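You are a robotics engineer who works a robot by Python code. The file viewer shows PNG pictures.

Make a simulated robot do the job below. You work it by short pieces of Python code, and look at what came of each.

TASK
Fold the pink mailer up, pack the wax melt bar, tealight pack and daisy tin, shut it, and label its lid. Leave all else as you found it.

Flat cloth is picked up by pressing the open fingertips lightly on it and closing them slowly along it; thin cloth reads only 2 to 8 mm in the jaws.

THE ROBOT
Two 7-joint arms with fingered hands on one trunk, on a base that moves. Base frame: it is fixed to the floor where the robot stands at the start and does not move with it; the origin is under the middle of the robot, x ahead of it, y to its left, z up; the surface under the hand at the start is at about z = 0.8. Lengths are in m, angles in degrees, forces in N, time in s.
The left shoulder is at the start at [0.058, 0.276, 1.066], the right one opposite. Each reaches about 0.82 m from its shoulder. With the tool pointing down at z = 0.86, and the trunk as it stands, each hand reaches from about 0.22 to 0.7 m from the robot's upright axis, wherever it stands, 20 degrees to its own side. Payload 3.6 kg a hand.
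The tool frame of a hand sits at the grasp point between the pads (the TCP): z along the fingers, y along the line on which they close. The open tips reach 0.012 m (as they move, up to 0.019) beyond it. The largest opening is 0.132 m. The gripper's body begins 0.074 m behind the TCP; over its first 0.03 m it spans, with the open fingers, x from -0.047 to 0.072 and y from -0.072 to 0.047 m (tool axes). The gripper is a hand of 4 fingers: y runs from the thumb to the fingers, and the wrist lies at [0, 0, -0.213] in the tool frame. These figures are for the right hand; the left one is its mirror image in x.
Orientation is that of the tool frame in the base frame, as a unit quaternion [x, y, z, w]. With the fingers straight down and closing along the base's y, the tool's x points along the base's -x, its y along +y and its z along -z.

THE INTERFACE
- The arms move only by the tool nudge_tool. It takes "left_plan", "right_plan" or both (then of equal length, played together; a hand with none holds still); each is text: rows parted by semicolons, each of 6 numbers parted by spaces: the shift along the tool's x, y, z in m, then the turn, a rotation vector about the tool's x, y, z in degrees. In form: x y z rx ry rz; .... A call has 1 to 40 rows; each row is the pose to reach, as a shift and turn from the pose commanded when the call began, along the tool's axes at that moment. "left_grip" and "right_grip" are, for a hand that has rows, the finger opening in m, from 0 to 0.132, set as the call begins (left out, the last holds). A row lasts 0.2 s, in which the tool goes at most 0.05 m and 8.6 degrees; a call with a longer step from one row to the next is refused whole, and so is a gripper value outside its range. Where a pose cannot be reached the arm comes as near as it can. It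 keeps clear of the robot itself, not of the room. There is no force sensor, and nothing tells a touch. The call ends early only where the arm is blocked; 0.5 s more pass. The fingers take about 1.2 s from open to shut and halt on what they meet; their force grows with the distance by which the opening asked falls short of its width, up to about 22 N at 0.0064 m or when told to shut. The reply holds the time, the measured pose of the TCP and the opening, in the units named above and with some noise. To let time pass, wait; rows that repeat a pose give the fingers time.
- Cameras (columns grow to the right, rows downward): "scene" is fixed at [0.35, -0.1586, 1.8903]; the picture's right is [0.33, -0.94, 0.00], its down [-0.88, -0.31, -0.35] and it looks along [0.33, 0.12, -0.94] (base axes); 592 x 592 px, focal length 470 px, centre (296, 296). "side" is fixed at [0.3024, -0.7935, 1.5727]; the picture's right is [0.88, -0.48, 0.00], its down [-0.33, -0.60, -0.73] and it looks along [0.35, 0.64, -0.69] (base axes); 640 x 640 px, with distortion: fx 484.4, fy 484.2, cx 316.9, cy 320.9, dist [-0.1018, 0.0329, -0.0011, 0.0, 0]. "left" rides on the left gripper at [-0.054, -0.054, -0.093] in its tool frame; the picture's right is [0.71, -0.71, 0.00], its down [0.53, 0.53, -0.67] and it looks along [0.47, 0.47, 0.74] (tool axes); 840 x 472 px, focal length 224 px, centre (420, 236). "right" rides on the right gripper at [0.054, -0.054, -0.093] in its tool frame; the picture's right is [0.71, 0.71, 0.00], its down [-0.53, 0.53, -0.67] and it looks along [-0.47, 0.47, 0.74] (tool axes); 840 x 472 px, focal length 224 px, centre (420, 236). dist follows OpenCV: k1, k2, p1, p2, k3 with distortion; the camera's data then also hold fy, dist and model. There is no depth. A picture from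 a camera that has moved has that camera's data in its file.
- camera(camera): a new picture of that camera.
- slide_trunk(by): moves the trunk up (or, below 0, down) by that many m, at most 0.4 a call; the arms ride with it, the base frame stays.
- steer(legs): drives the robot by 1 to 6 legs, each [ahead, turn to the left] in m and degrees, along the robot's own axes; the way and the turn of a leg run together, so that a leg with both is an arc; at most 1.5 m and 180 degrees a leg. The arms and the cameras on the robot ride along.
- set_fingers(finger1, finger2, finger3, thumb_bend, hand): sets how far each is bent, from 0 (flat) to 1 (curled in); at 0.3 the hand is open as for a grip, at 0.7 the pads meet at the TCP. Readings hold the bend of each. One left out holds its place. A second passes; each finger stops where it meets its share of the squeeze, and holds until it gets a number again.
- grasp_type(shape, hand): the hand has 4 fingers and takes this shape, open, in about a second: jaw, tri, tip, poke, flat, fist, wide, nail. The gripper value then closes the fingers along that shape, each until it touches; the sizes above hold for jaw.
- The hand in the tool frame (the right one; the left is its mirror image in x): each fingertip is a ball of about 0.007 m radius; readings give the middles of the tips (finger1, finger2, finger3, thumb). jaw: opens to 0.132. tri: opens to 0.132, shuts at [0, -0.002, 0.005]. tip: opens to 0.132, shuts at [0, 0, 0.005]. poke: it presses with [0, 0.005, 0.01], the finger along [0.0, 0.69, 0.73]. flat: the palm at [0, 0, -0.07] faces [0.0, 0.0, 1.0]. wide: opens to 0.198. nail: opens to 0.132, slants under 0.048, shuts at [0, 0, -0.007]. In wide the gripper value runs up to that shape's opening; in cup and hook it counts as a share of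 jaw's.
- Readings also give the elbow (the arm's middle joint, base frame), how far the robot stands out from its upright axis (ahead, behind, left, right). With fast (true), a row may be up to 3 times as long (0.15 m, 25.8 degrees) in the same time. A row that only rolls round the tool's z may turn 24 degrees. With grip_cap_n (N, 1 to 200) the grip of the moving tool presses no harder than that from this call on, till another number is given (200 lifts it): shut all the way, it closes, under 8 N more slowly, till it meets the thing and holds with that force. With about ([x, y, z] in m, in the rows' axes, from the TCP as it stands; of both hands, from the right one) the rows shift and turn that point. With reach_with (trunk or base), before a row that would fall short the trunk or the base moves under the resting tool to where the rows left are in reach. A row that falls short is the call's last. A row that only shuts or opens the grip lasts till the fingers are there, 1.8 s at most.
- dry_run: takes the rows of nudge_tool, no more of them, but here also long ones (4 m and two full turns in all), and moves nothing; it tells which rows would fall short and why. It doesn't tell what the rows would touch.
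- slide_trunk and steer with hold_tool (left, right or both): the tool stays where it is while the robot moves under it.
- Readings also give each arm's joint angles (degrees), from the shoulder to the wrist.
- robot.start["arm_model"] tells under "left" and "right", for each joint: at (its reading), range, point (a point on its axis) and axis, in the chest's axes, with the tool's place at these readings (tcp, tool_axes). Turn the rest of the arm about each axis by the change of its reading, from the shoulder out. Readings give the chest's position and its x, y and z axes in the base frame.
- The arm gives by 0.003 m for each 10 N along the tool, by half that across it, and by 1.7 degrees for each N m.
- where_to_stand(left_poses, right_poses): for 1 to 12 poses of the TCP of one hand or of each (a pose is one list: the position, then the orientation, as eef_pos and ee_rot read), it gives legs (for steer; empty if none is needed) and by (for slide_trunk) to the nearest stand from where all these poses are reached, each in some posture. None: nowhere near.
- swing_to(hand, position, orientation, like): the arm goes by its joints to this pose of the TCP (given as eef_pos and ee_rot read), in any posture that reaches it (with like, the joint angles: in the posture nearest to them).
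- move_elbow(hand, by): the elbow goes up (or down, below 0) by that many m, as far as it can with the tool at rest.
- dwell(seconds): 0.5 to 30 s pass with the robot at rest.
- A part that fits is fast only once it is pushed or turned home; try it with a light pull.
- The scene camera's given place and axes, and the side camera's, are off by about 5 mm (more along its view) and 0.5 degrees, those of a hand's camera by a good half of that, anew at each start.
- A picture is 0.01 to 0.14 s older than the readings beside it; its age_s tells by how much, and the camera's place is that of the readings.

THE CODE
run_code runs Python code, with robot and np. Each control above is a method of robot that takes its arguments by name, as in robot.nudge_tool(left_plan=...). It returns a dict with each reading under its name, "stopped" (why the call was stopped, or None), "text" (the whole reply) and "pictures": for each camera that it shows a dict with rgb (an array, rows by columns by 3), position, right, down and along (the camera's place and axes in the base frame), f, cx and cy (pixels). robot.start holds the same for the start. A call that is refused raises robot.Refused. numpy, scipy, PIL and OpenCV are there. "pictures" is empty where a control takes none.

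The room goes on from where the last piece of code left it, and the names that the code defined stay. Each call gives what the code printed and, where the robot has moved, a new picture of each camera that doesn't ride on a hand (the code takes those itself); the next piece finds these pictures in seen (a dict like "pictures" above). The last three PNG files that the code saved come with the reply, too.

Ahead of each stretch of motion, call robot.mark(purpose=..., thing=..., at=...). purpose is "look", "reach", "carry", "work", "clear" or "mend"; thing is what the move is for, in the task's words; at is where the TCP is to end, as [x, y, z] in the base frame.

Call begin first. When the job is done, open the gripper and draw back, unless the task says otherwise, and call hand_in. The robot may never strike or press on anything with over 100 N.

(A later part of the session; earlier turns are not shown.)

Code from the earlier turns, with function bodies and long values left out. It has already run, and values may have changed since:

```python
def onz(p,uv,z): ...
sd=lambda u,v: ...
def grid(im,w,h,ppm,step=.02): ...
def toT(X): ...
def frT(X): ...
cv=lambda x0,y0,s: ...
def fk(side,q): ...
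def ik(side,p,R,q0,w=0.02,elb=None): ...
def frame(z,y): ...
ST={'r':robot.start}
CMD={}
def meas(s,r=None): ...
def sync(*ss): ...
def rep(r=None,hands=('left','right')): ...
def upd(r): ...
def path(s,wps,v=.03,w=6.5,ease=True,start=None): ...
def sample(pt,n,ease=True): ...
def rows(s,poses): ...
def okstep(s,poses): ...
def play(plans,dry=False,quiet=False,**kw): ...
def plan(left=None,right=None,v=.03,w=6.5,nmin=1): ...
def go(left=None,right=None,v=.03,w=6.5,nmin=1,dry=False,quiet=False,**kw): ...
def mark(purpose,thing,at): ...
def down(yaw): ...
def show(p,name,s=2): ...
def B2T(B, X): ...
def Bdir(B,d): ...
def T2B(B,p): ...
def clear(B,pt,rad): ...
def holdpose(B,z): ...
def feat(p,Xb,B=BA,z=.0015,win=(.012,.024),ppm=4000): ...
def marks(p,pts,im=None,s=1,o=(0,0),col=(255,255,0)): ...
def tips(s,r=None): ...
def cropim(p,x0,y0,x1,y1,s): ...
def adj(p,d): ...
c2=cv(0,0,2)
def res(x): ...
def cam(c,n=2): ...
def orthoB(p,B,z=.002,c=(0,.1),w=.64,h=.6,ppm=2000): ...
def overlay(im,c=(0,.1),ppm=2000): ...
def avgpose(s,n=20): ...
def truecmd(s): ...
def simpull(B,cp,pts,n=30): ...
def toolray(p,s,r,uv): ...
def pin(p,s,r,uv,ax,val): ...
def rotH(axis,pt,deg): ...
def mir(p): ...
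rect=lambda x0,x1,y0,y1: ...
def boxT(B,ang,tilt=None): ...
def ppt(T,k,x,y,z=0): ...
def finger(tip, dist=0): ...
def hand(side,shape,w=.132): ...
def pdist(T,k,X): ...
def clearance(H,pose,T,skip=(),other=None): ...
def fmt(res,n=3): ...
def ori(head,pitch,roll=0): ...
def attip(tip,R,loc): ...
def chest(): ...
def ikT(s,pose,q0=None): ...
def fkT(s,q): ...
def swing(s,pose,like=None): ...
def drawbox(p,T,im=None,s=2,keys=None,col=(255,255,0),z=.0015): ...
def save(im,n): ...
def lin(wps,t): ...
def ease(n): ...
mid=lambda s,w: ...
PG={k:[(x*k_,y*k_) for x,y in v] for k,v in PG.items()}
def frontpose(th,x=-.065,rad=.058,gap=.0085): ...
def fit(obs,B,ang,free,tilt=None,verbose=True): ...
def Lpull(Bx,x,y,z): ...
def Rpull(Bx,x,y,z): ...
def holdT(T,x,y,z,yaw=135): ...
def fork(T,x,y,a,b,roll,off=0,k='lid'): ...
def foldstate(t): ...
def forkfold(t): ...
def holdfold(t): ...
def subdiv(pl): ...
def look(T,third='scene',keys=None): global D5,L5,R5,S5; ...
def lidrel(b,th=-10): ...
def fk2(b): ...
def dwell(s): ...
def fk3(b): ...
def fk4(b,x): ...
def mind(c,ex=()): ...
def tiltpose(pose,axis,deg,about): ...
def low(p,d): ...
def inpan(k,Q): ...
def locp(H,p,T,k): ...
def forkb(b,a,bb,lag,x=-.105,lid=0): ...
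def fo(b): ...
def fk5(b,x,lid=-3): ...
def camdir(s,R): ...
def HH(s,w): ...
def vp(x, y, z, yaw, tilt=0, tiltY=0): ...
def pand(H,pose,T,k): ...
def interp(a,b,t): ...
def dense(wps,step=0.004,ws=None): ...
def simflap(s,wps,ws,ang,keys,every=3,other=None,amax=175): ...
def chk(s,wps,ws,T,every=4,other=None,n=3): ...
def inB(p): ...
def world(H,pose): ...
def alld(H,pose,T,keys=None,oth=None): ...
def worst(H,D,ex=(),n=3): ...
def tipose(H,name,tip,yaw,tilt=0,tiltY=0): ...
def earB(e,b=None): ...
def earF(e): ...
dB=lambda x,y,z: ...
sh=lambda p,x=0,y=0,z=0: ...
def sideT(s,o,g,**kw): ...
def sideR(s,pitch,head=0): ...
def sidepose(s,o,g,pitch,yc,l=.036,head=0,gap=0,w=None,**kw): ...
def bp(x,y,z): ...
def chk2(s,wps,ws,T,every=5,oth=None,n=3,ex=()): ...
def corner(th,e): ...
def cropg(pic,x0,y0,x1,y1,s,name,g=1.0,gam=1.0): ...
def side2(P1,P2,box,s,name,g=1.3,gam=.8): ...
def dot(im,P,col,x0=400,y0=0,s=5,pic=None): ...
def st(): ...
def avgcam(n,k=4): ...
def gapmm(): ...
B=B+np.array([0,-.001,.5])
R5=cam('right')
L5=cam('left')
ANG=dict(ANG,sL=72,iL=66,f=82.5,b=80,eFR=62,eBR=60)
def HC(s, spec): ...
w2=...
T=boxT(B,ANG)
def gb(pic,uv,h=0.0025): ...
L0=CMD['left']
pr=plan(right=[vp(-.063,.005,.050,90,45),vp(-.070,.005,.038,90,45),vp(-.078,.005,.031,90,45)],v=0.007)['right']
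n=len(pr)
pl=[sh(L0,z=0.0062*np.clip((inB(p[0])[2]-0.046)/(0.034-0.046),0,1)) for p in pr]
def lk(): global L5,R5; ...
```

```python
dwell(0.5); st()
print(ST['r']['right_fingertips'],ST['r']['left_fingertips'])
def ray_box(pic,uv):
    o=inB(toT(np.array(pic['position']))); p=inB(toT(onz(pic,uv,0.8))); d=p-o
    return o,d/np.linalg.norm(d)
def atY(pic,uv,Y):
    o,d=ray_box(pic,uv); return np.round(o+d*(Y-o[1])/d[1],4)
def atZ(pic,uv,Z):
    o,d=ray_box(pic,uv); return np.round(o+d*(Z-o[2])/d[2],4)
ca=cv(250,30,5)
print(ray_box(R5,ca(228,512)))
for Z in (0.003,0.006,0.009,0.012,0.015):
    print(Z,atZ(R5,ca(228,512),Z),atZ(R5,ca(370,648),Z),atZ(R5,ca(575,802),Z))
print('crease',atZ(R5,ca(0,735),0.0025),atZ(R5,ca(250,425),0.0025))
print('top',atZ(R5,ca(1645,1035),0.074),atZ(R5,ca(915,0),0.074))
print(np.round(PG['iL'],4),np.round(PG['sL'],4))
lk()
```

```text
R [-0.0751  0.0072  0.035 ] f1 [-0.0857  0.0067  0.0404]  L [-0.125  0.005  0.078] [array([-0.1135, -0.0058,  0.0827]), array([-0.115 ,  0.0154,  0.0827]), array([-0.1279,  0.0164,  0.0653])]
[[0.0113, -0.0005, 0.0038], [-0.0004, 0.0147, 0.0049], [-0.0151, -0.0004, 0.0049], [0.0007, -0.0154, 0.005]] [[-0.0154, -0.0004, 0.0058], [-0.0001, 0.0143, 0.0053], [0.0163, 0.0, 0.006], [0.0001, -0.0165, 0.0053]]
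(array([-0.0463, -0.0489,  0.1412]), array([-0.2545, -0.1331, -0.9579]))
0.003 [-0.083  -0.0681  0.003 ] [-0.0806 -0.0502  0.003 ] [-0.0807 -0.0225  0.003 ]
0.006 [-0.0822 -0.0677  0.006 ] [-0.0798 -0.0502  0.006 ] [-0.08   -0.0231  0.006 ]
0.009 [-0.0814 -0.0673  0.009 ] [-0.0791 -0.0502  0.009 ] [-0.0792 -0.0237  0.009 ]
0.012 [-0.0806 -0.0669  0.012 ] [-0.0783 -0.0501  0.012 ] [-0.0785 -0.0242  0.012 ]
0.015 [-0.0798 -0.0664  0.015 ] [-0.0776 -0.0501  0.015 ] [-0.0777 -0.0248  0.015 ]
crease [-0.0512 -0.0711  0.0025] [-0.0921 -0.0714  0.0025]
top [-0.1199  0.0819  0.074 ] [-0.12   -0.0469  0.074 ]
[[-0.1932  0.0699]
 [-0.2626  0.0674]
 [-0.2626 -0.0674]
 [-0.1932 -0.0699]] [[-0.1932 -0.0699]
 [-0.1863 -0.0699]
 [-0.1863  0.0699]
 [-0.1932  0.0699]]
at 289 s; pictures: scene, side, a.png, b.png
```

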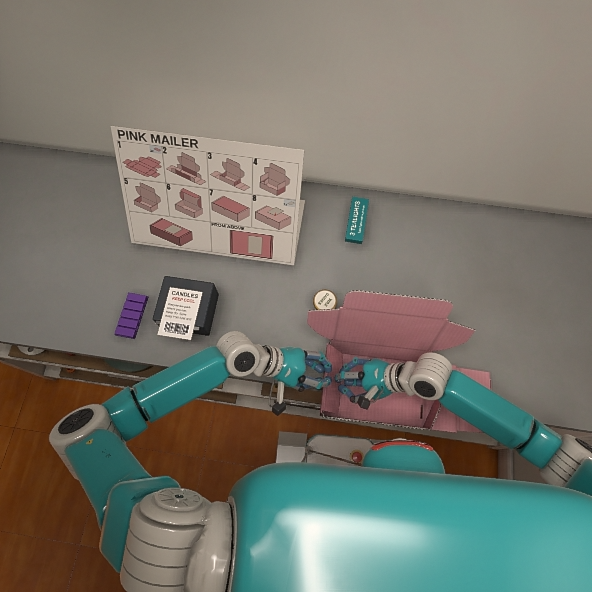

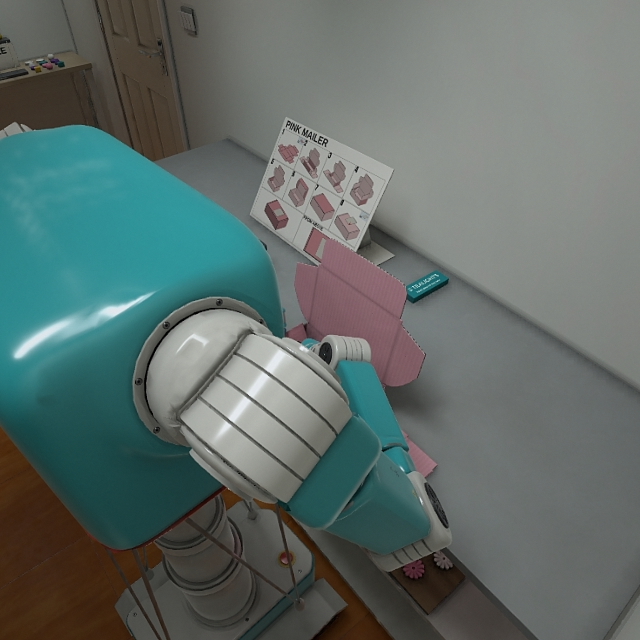

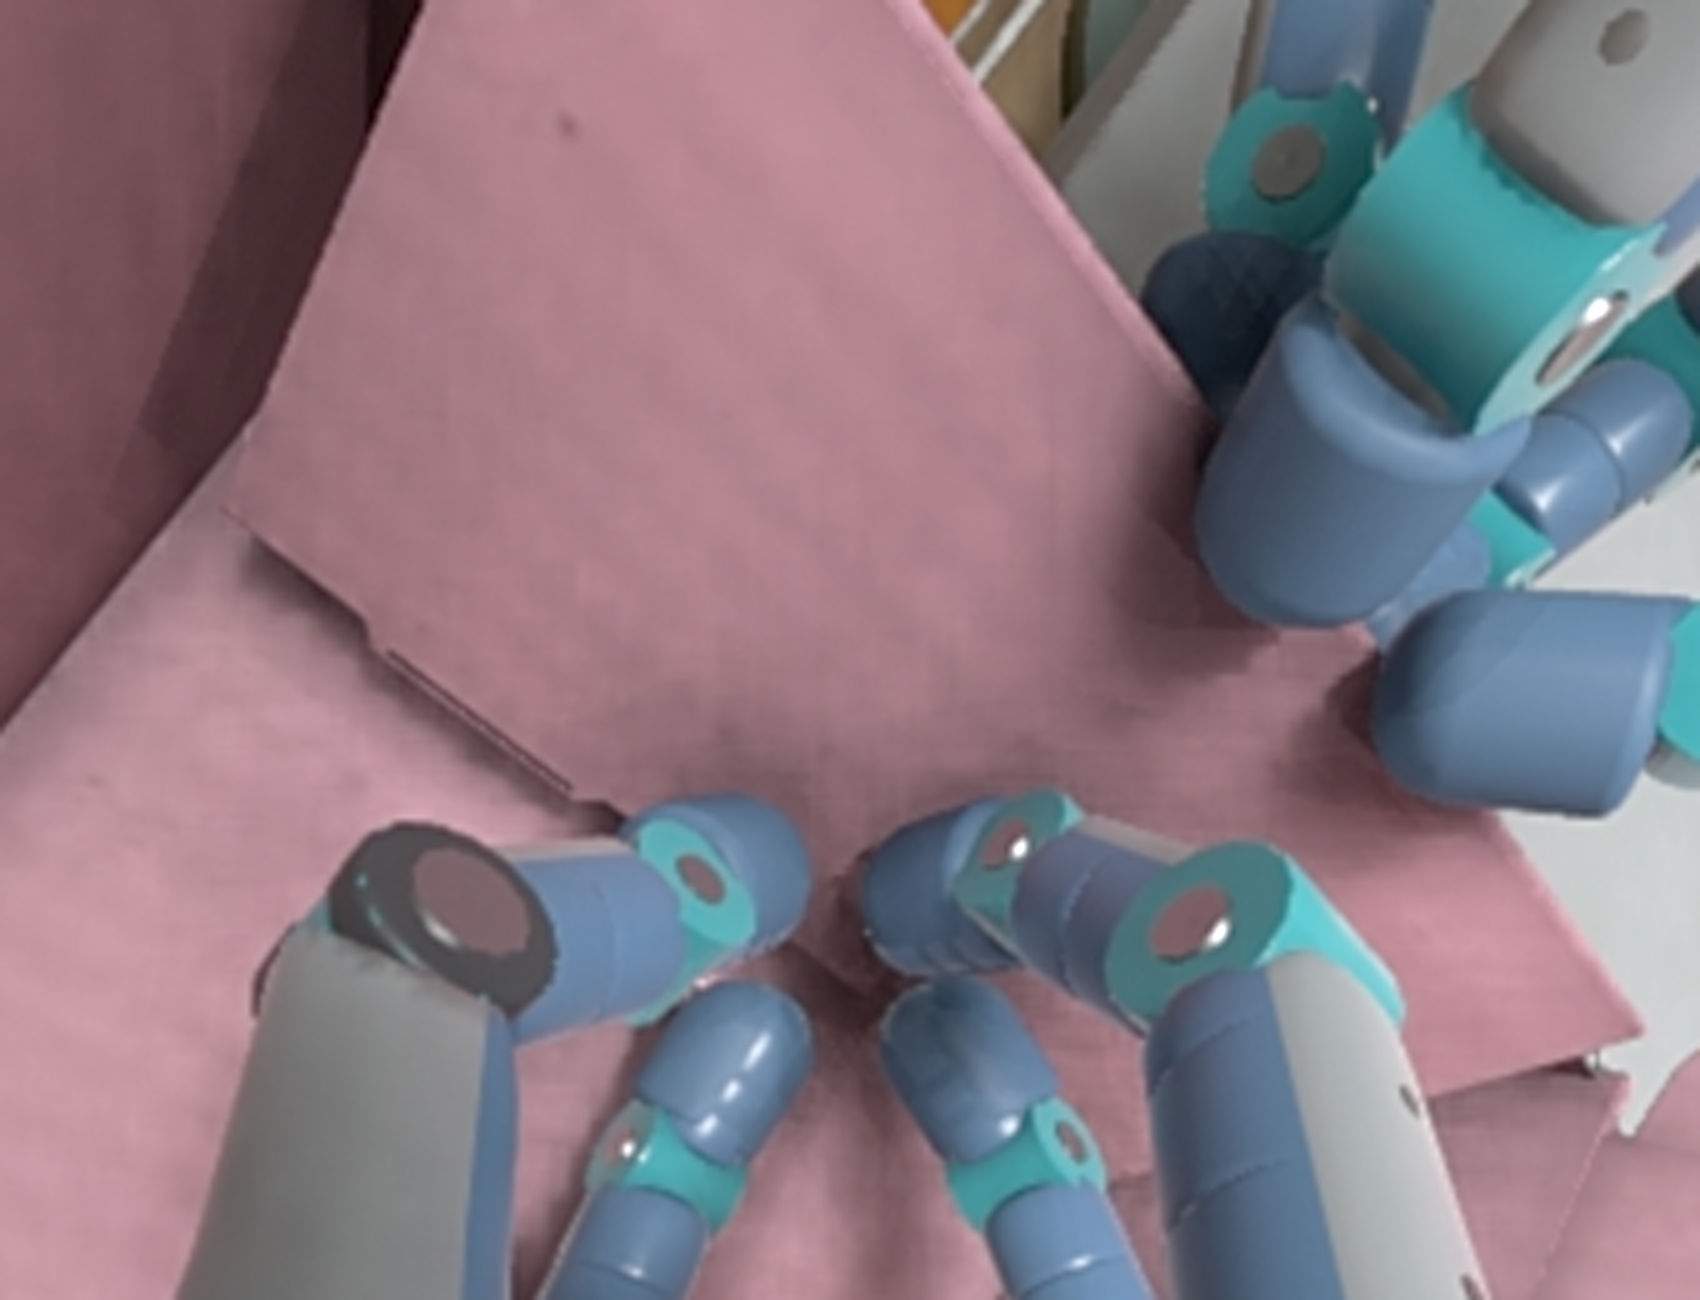

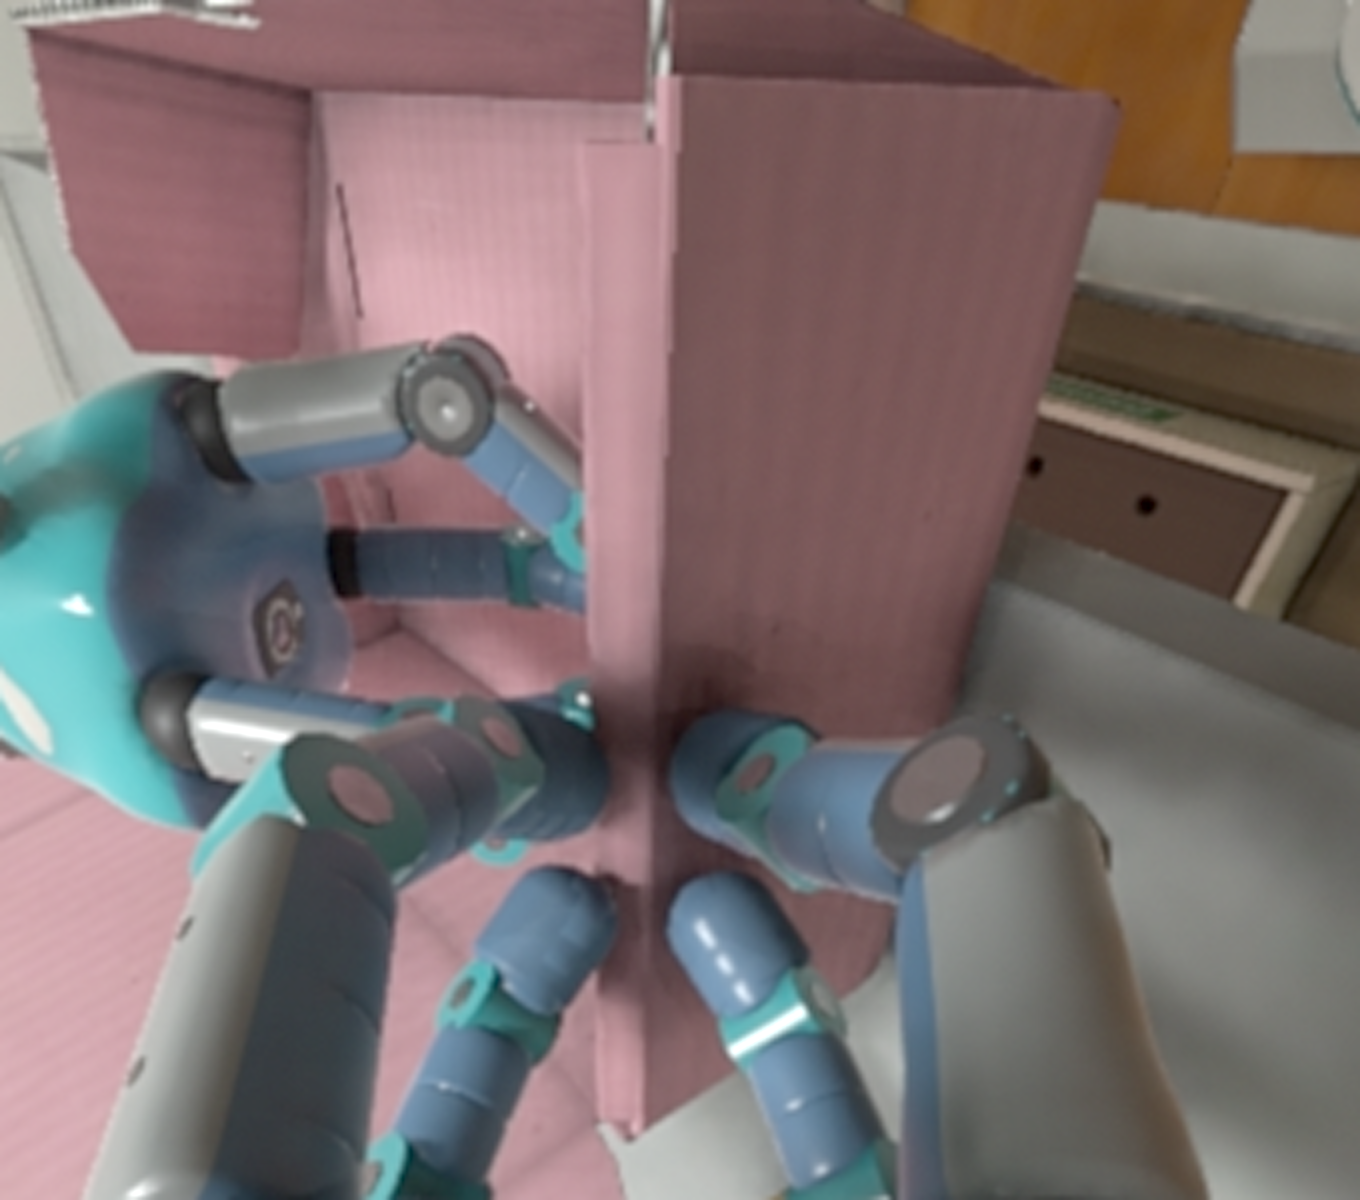

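```python
L1=sh(CMD['left'],x=0.0025,z=0.003)
r=go(left=[L1],right=[vp(-.086,.005,.031,90,45)],v=0.003,nmin=3)
st(); lk()
```

```text
TEXT ["left joints allow a turn about the tool's z of: [160.0, -210.0]", "right joints allow a turn about the tool's z of: [120.0, -360.0]"]
left p [ 0.5153 -0.2397  0.8784] err mm [-0.1  6.  -2.8] rot err [ 1.2 -0.   0.2] w 0.0183 q [18.8, 47.8, -51.6, 110.1, 83.3, -44.8, -9.9] elbow [0.31  0.132 1.074]
right p [ 0.5182 -0.2898  0.8339] err mm [ 1.6 -7.9  2.9] rot err [ 0.2 -0.   0.2] w 0.0175 q [22.2, 16.8, -56.7, 94.8, 50.4, -51.8, 56.3] elbow [ 0.392 -0.698  1.003]
R [-0.0781  0.0064  0.0339] f1 [-0.0888  0.0058  0.0392]  L [-0.1282  0.0048  0.0784] [array([-0.1166, -0.0059,  0.0842]), array([-0.1195,  0.0151,  0.0832]), array([-0.1314,  0.0162,  0.0657])]
at 290 s; pictures: scene, side, a.png, b.png
```

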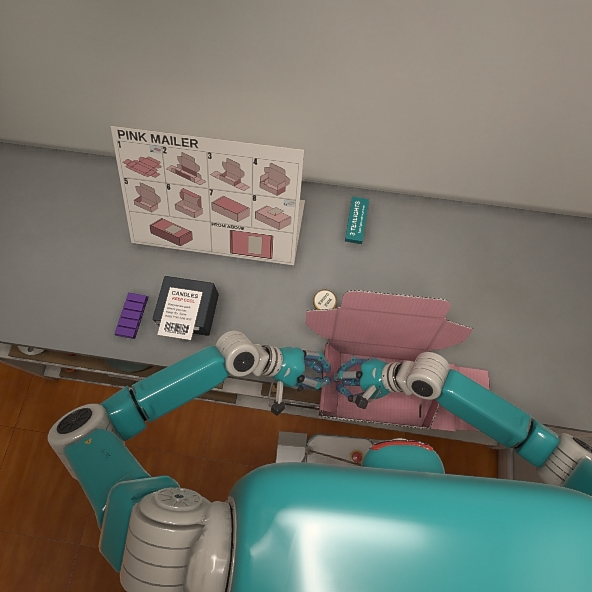

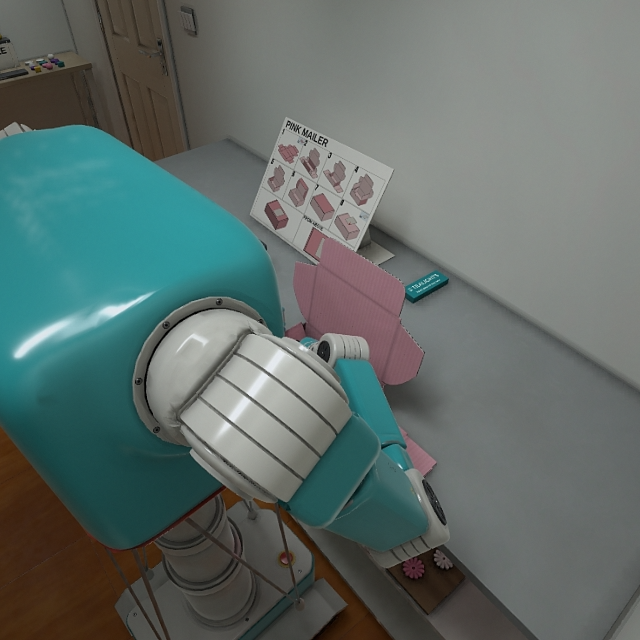

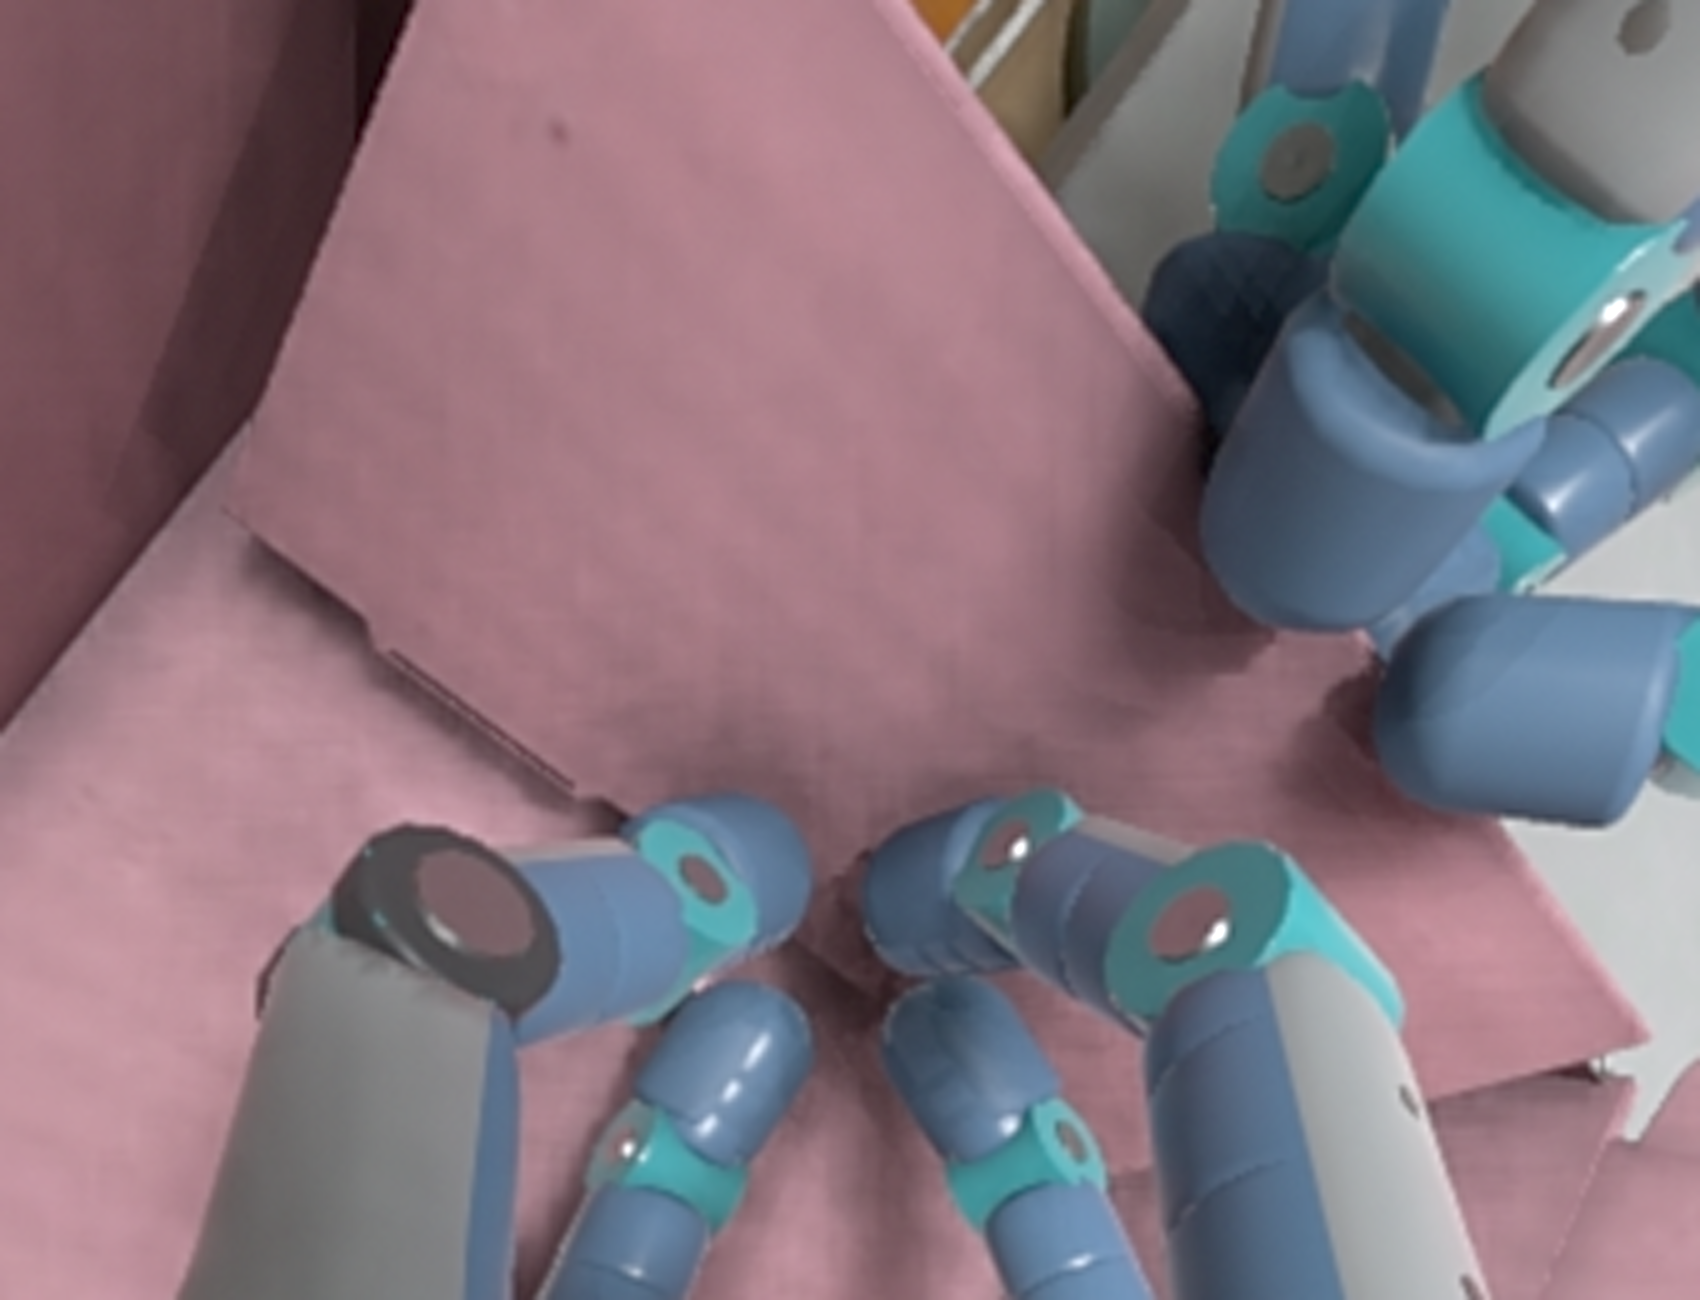

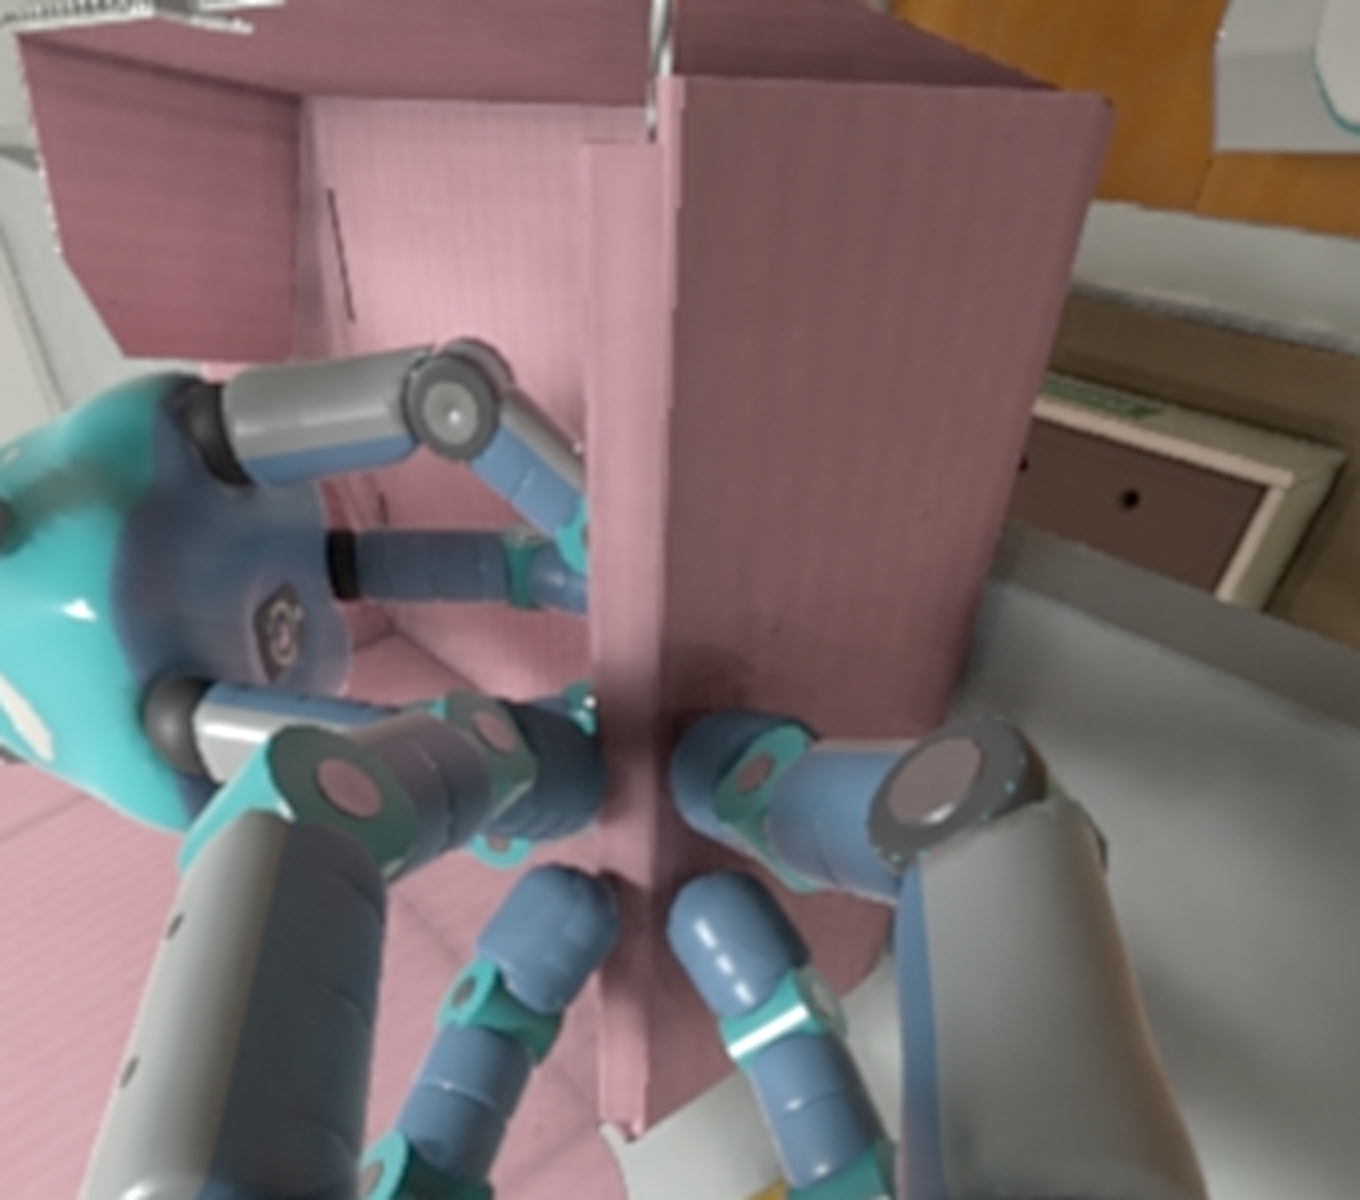

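```python
R5=avgcam('right',6); L5=avgcam('left',6)
cropg(R5,520,190,610,290,14,'a.png',1.5,0.7)
cropg(L5,385,0,465,70,18,'b.png',1.3,0.7)
cropg(R5,270,0,440,130,9,'c.png',2.0,0.6)
```

```text
at 290 s; pictures: a.png, b.png, c.png
```

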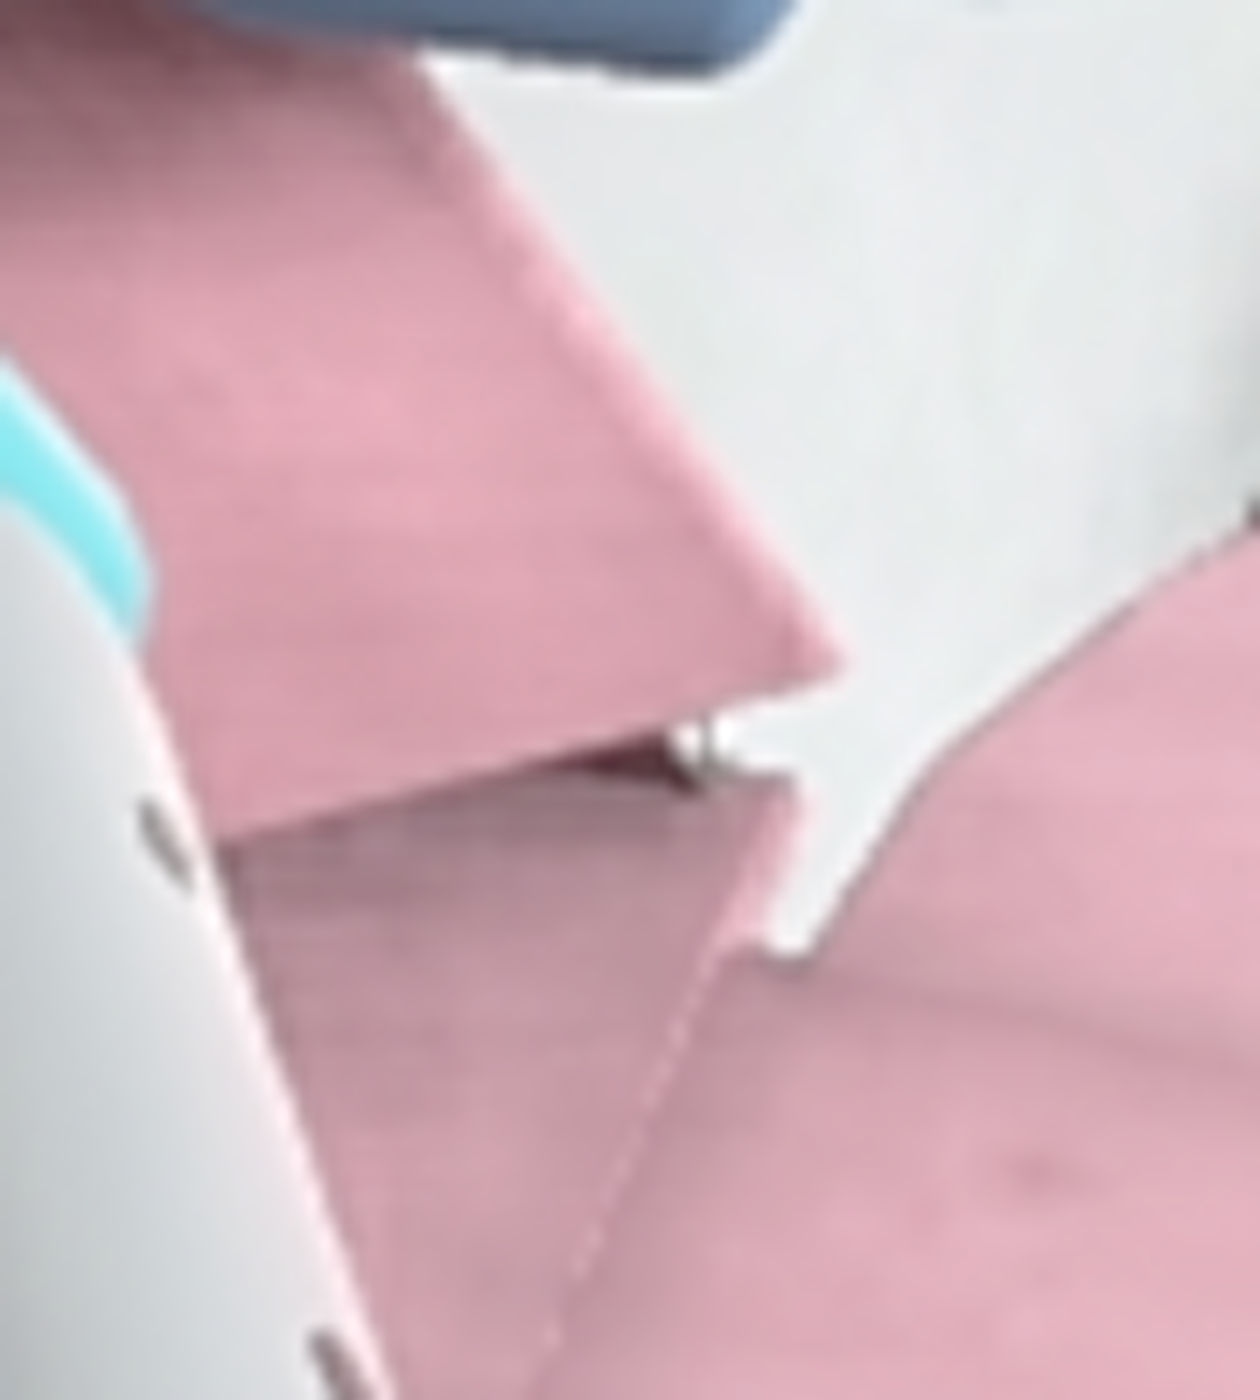

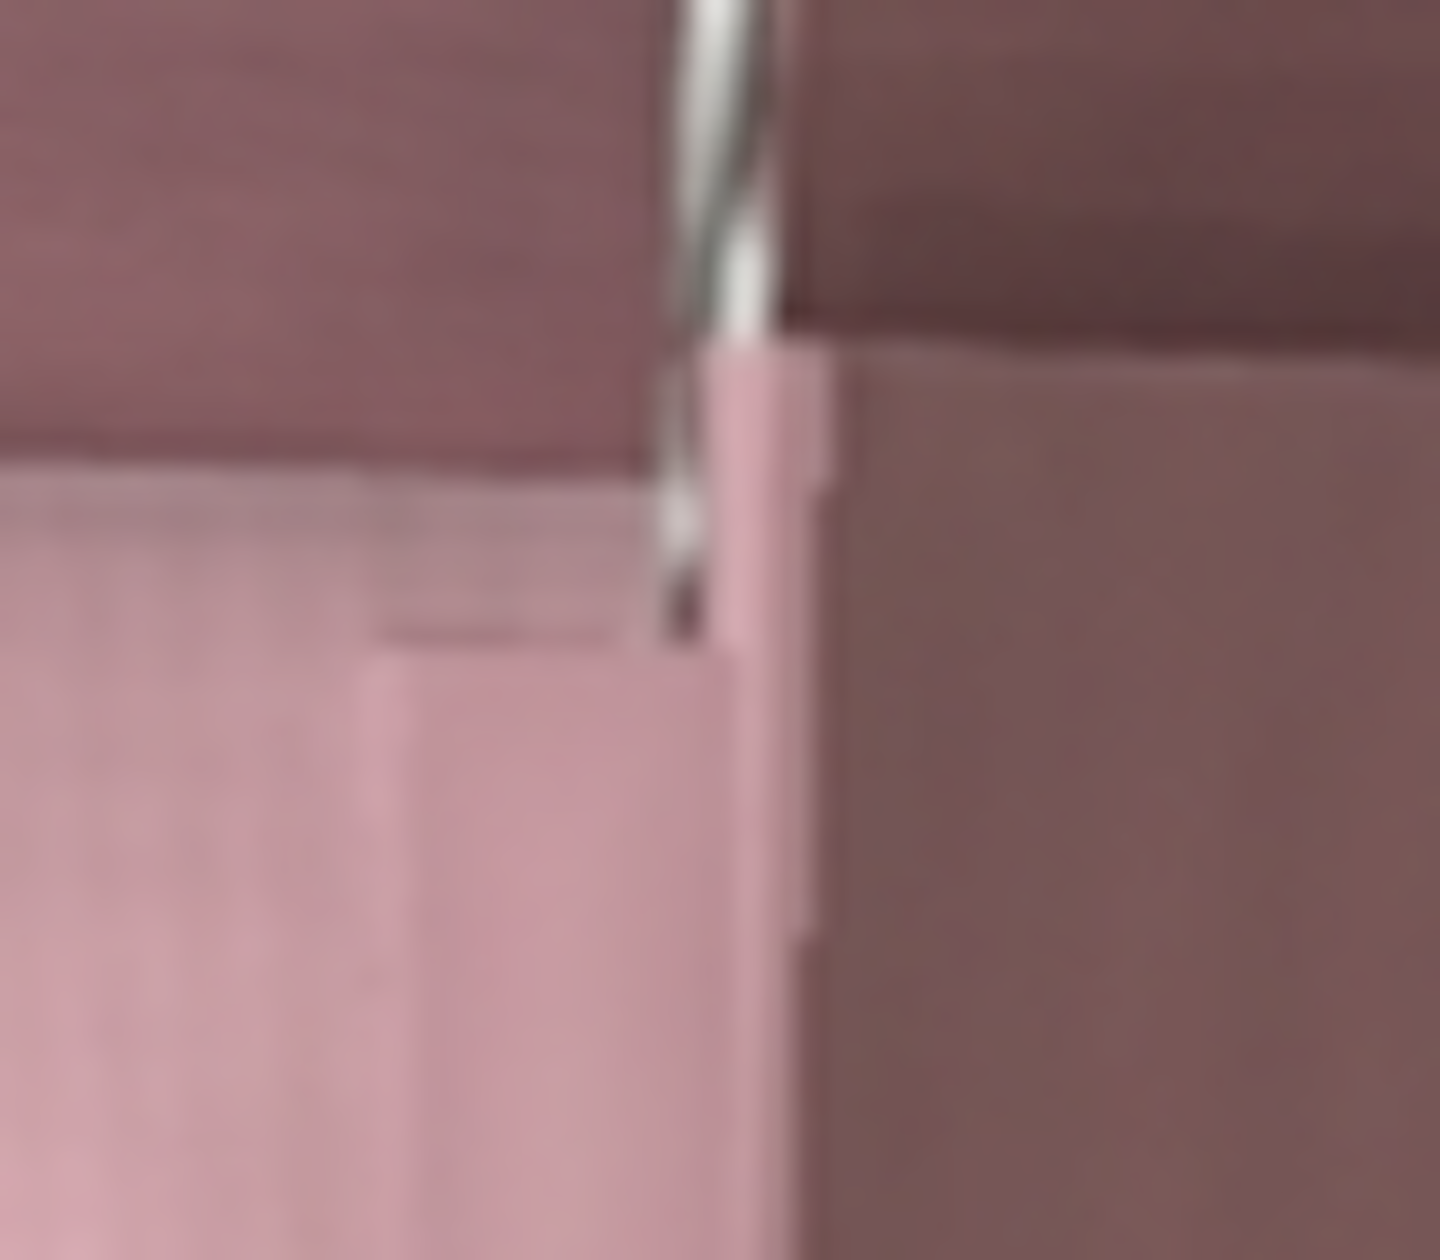

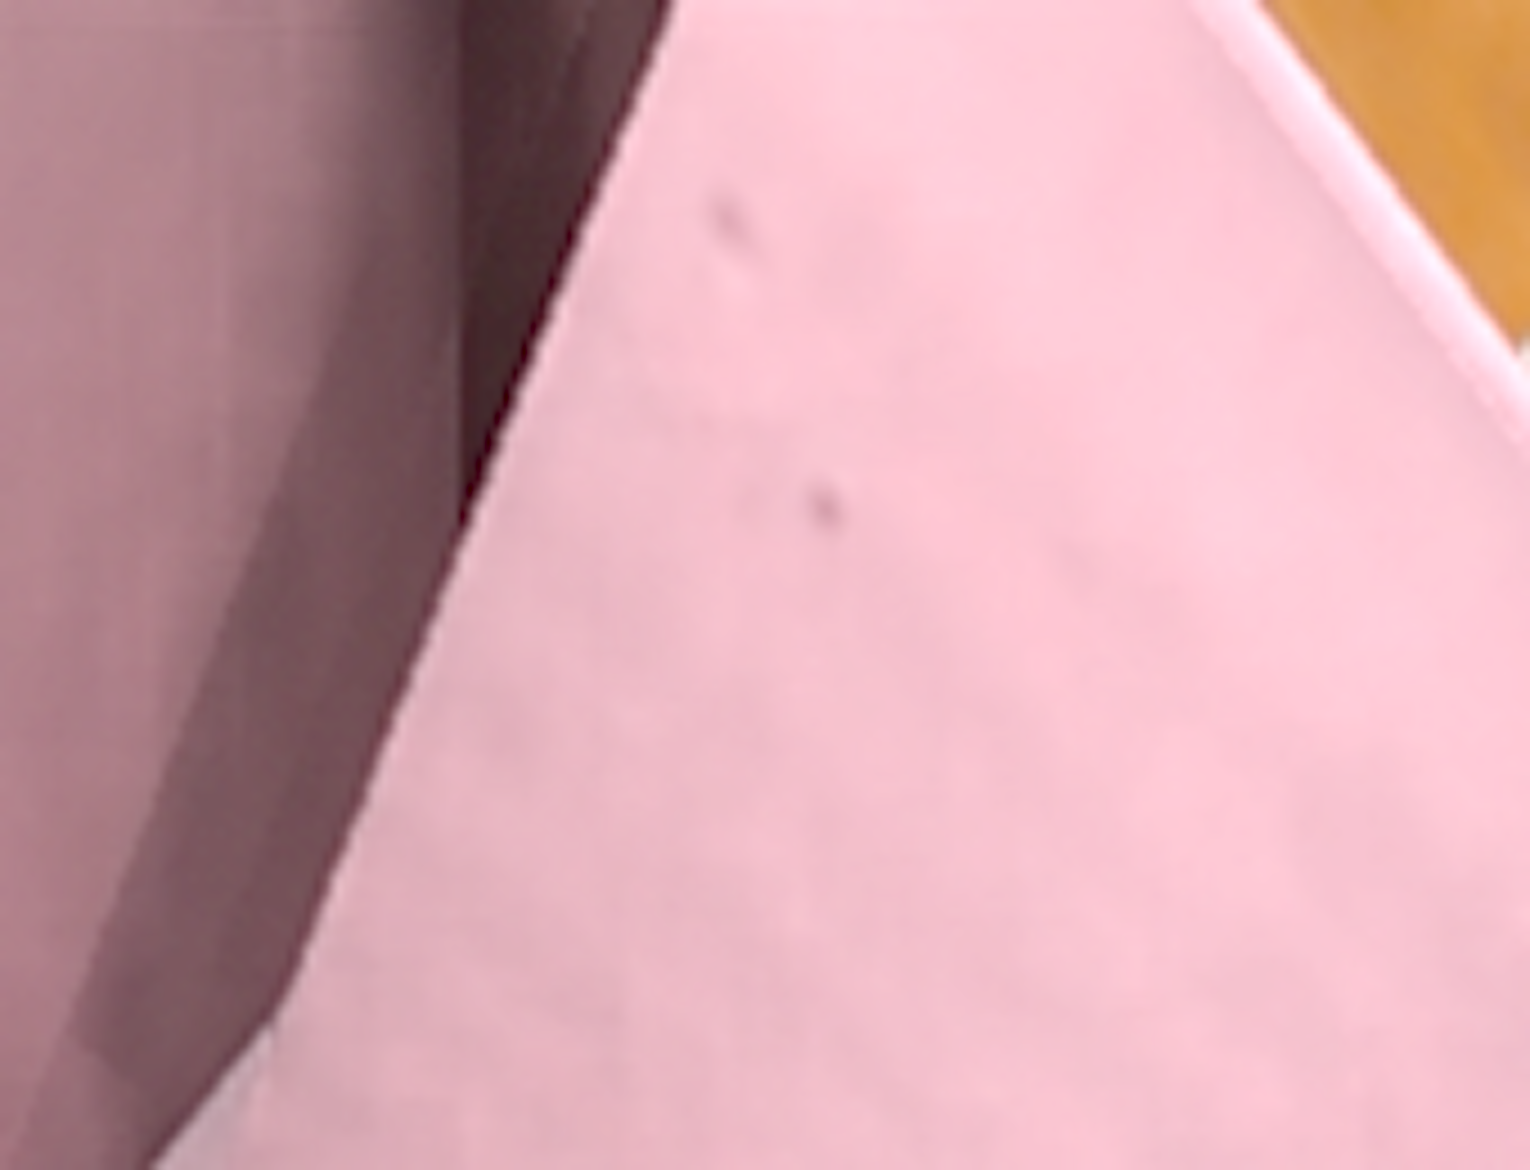

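```python
print(np.round(inB(CMD['right'][0]),4),np.round(inB(CMD['left'][0]),4))
P=[sh(CMD['right'],x=-d) for d in (0.0,0.004,0.008,0.012,0.02)]
rw=rows('right',P); print(rw)
try:
    r=robot.dry_run(right_plan=rw); print(r['text'][:800])
except Exception as e: print('ERR',e)
print(ST['r']['text'][-900:])
```

```text
[-0.086  0.005  0.031] [-0.1222  0.0048  0.0812]
0.00000 0.00000 0.00000 0.00000 0.00000 0.00000; 0.00283 -0.00000 0.00283 0.00000 0.00000 0.00000; 0.00566 -0.00000 0.00566 0.00000 0.00000 0.00000; 0.00849 -0.00000 0.00849 0.00000 0.00000 0.00000; 0.01414 0.00000 0.01414 0.00000 0.00000 0.00000
every row is in reach
right fingertips at the last pose, as now bent (base frame): [[0.553, -0.153, 0.836], [0.569, -0.157, 0.827], [0.557, -0.171, 0.816], [0.54, -0.163, 0.827]]
169, 0.0053]]
left_joint angles: [18.8, 47.8, -51.6, 110.1, 83.3, -44.8, -9.9]
left_elbow: [0.2806, 0.1863, 1.0741]
right_eef_pos: [0.5623, -0.1905, 0.8339]
right_ee_rot: [0.58, 0.718, 0.242, -0.299]
right_gripper_width: 0.0175
right_shape: jaw
right_bend: [0.68, 0.65, 0.65, 0.65]
right_fingertips: [[0.0113, -0.0005, 0.0038], [-0.0004, 0.0147, 0.0049], [-0.0151, -0.0004, 0.0049], [0.0007, -0.0154, 0.005]]
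right_joint angles: [22.2, 16.8, -56.7, 94.8, 50.4, -51.8, 56.3]
right_elbow: [0.5128, -0.6152, 1.003]
left joints allow a turn about the tool's z of: [160.0, -210.0]
right joints allow a turn about the tool's z of: [120.0, -360.0]
trunk travel left (down, up): [-0.556, 0.119]
robot x, y, heading: [0.2749, -0.3257, 14.5]
stands out: [0.37, 0.26, 0.567, 0.41]
chest position: [0.2735, -0.3256, 1.279]
chest axes: [[0.9684, 0.2495, -0.0037], [-0.2495, 0.9684, 0.0004], [0.0037, 0.0005, 1.0]]
at 290 s; pictures: scene, side
```

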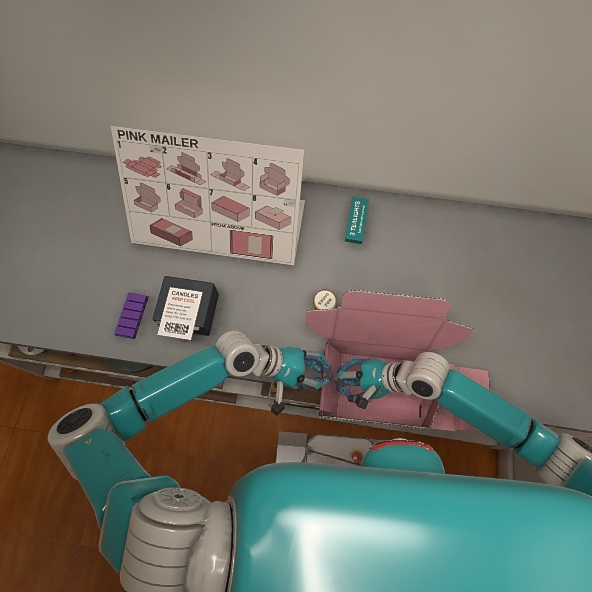

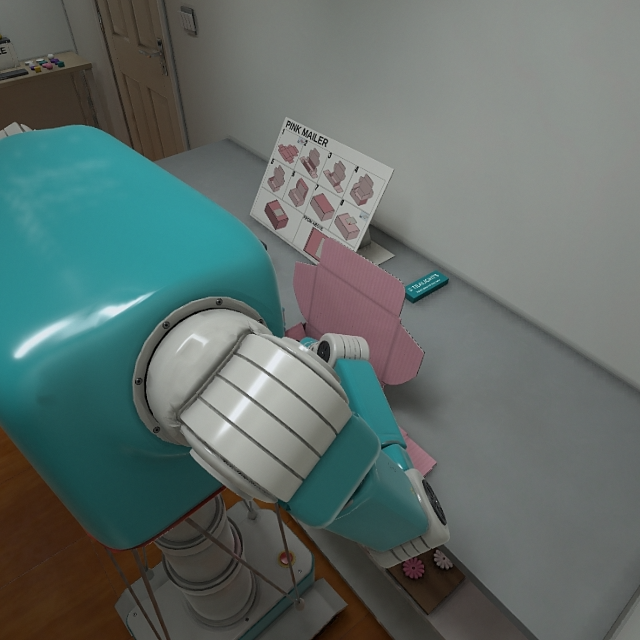

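```python
mark('mend','pink mailer: free the wedged left inner wall',vp(-.074,.006,.037,90,45)[0])
Lc=CMD['left']; p=inB(Lc[0])
r=go(left=[sh(Lc,x=-0.1275-p[0],z=0.0815-p[2])],right=[vp(-.074,.006,.037,90,45)],v=0.005,nmin=2)
st(); lk()
```

```text
TEXT ["left joints allow a turn about the tool's z of: [160.0, -190.0]", "right joints allow a turn about the tool's z of: [130.0, -360.0]"]
left p [ 0.5149 -0.2385  0.8809] err mm [-0.5  1.9 -0.6] rot err [ 0.6  0.1 -0. ] w 0.0189 q [18.5, 48.1, -51.4, 110.3, 84.3, -44.6, -10.7] elbow [0.306 0.132 1.074]
right p [ 0.5196 -0.2969  0.8347] err mm [ 1.7 -3.  -2.3] rot err [-0.2  0.1  0.2] w 0.0179 q [22.0, 18.0, -56.4, 96.1, 50.6, -52.4, 56.5] elbow [ 0.39  -0.702  1.005]
R [-0.071   0.0076  0.0347] f1 [-0.0896  0.0084  0.0425]  L [-0.1294  0.0044  0.0809] [array([-0.118 , -0.0064,  0.0869]), array([-0.1196,  0.0147,  0.0858]), array([-0.1324,  0.0158,  0.0681])]
at 291 s; pictures: scene, side, a.png, b.png
```

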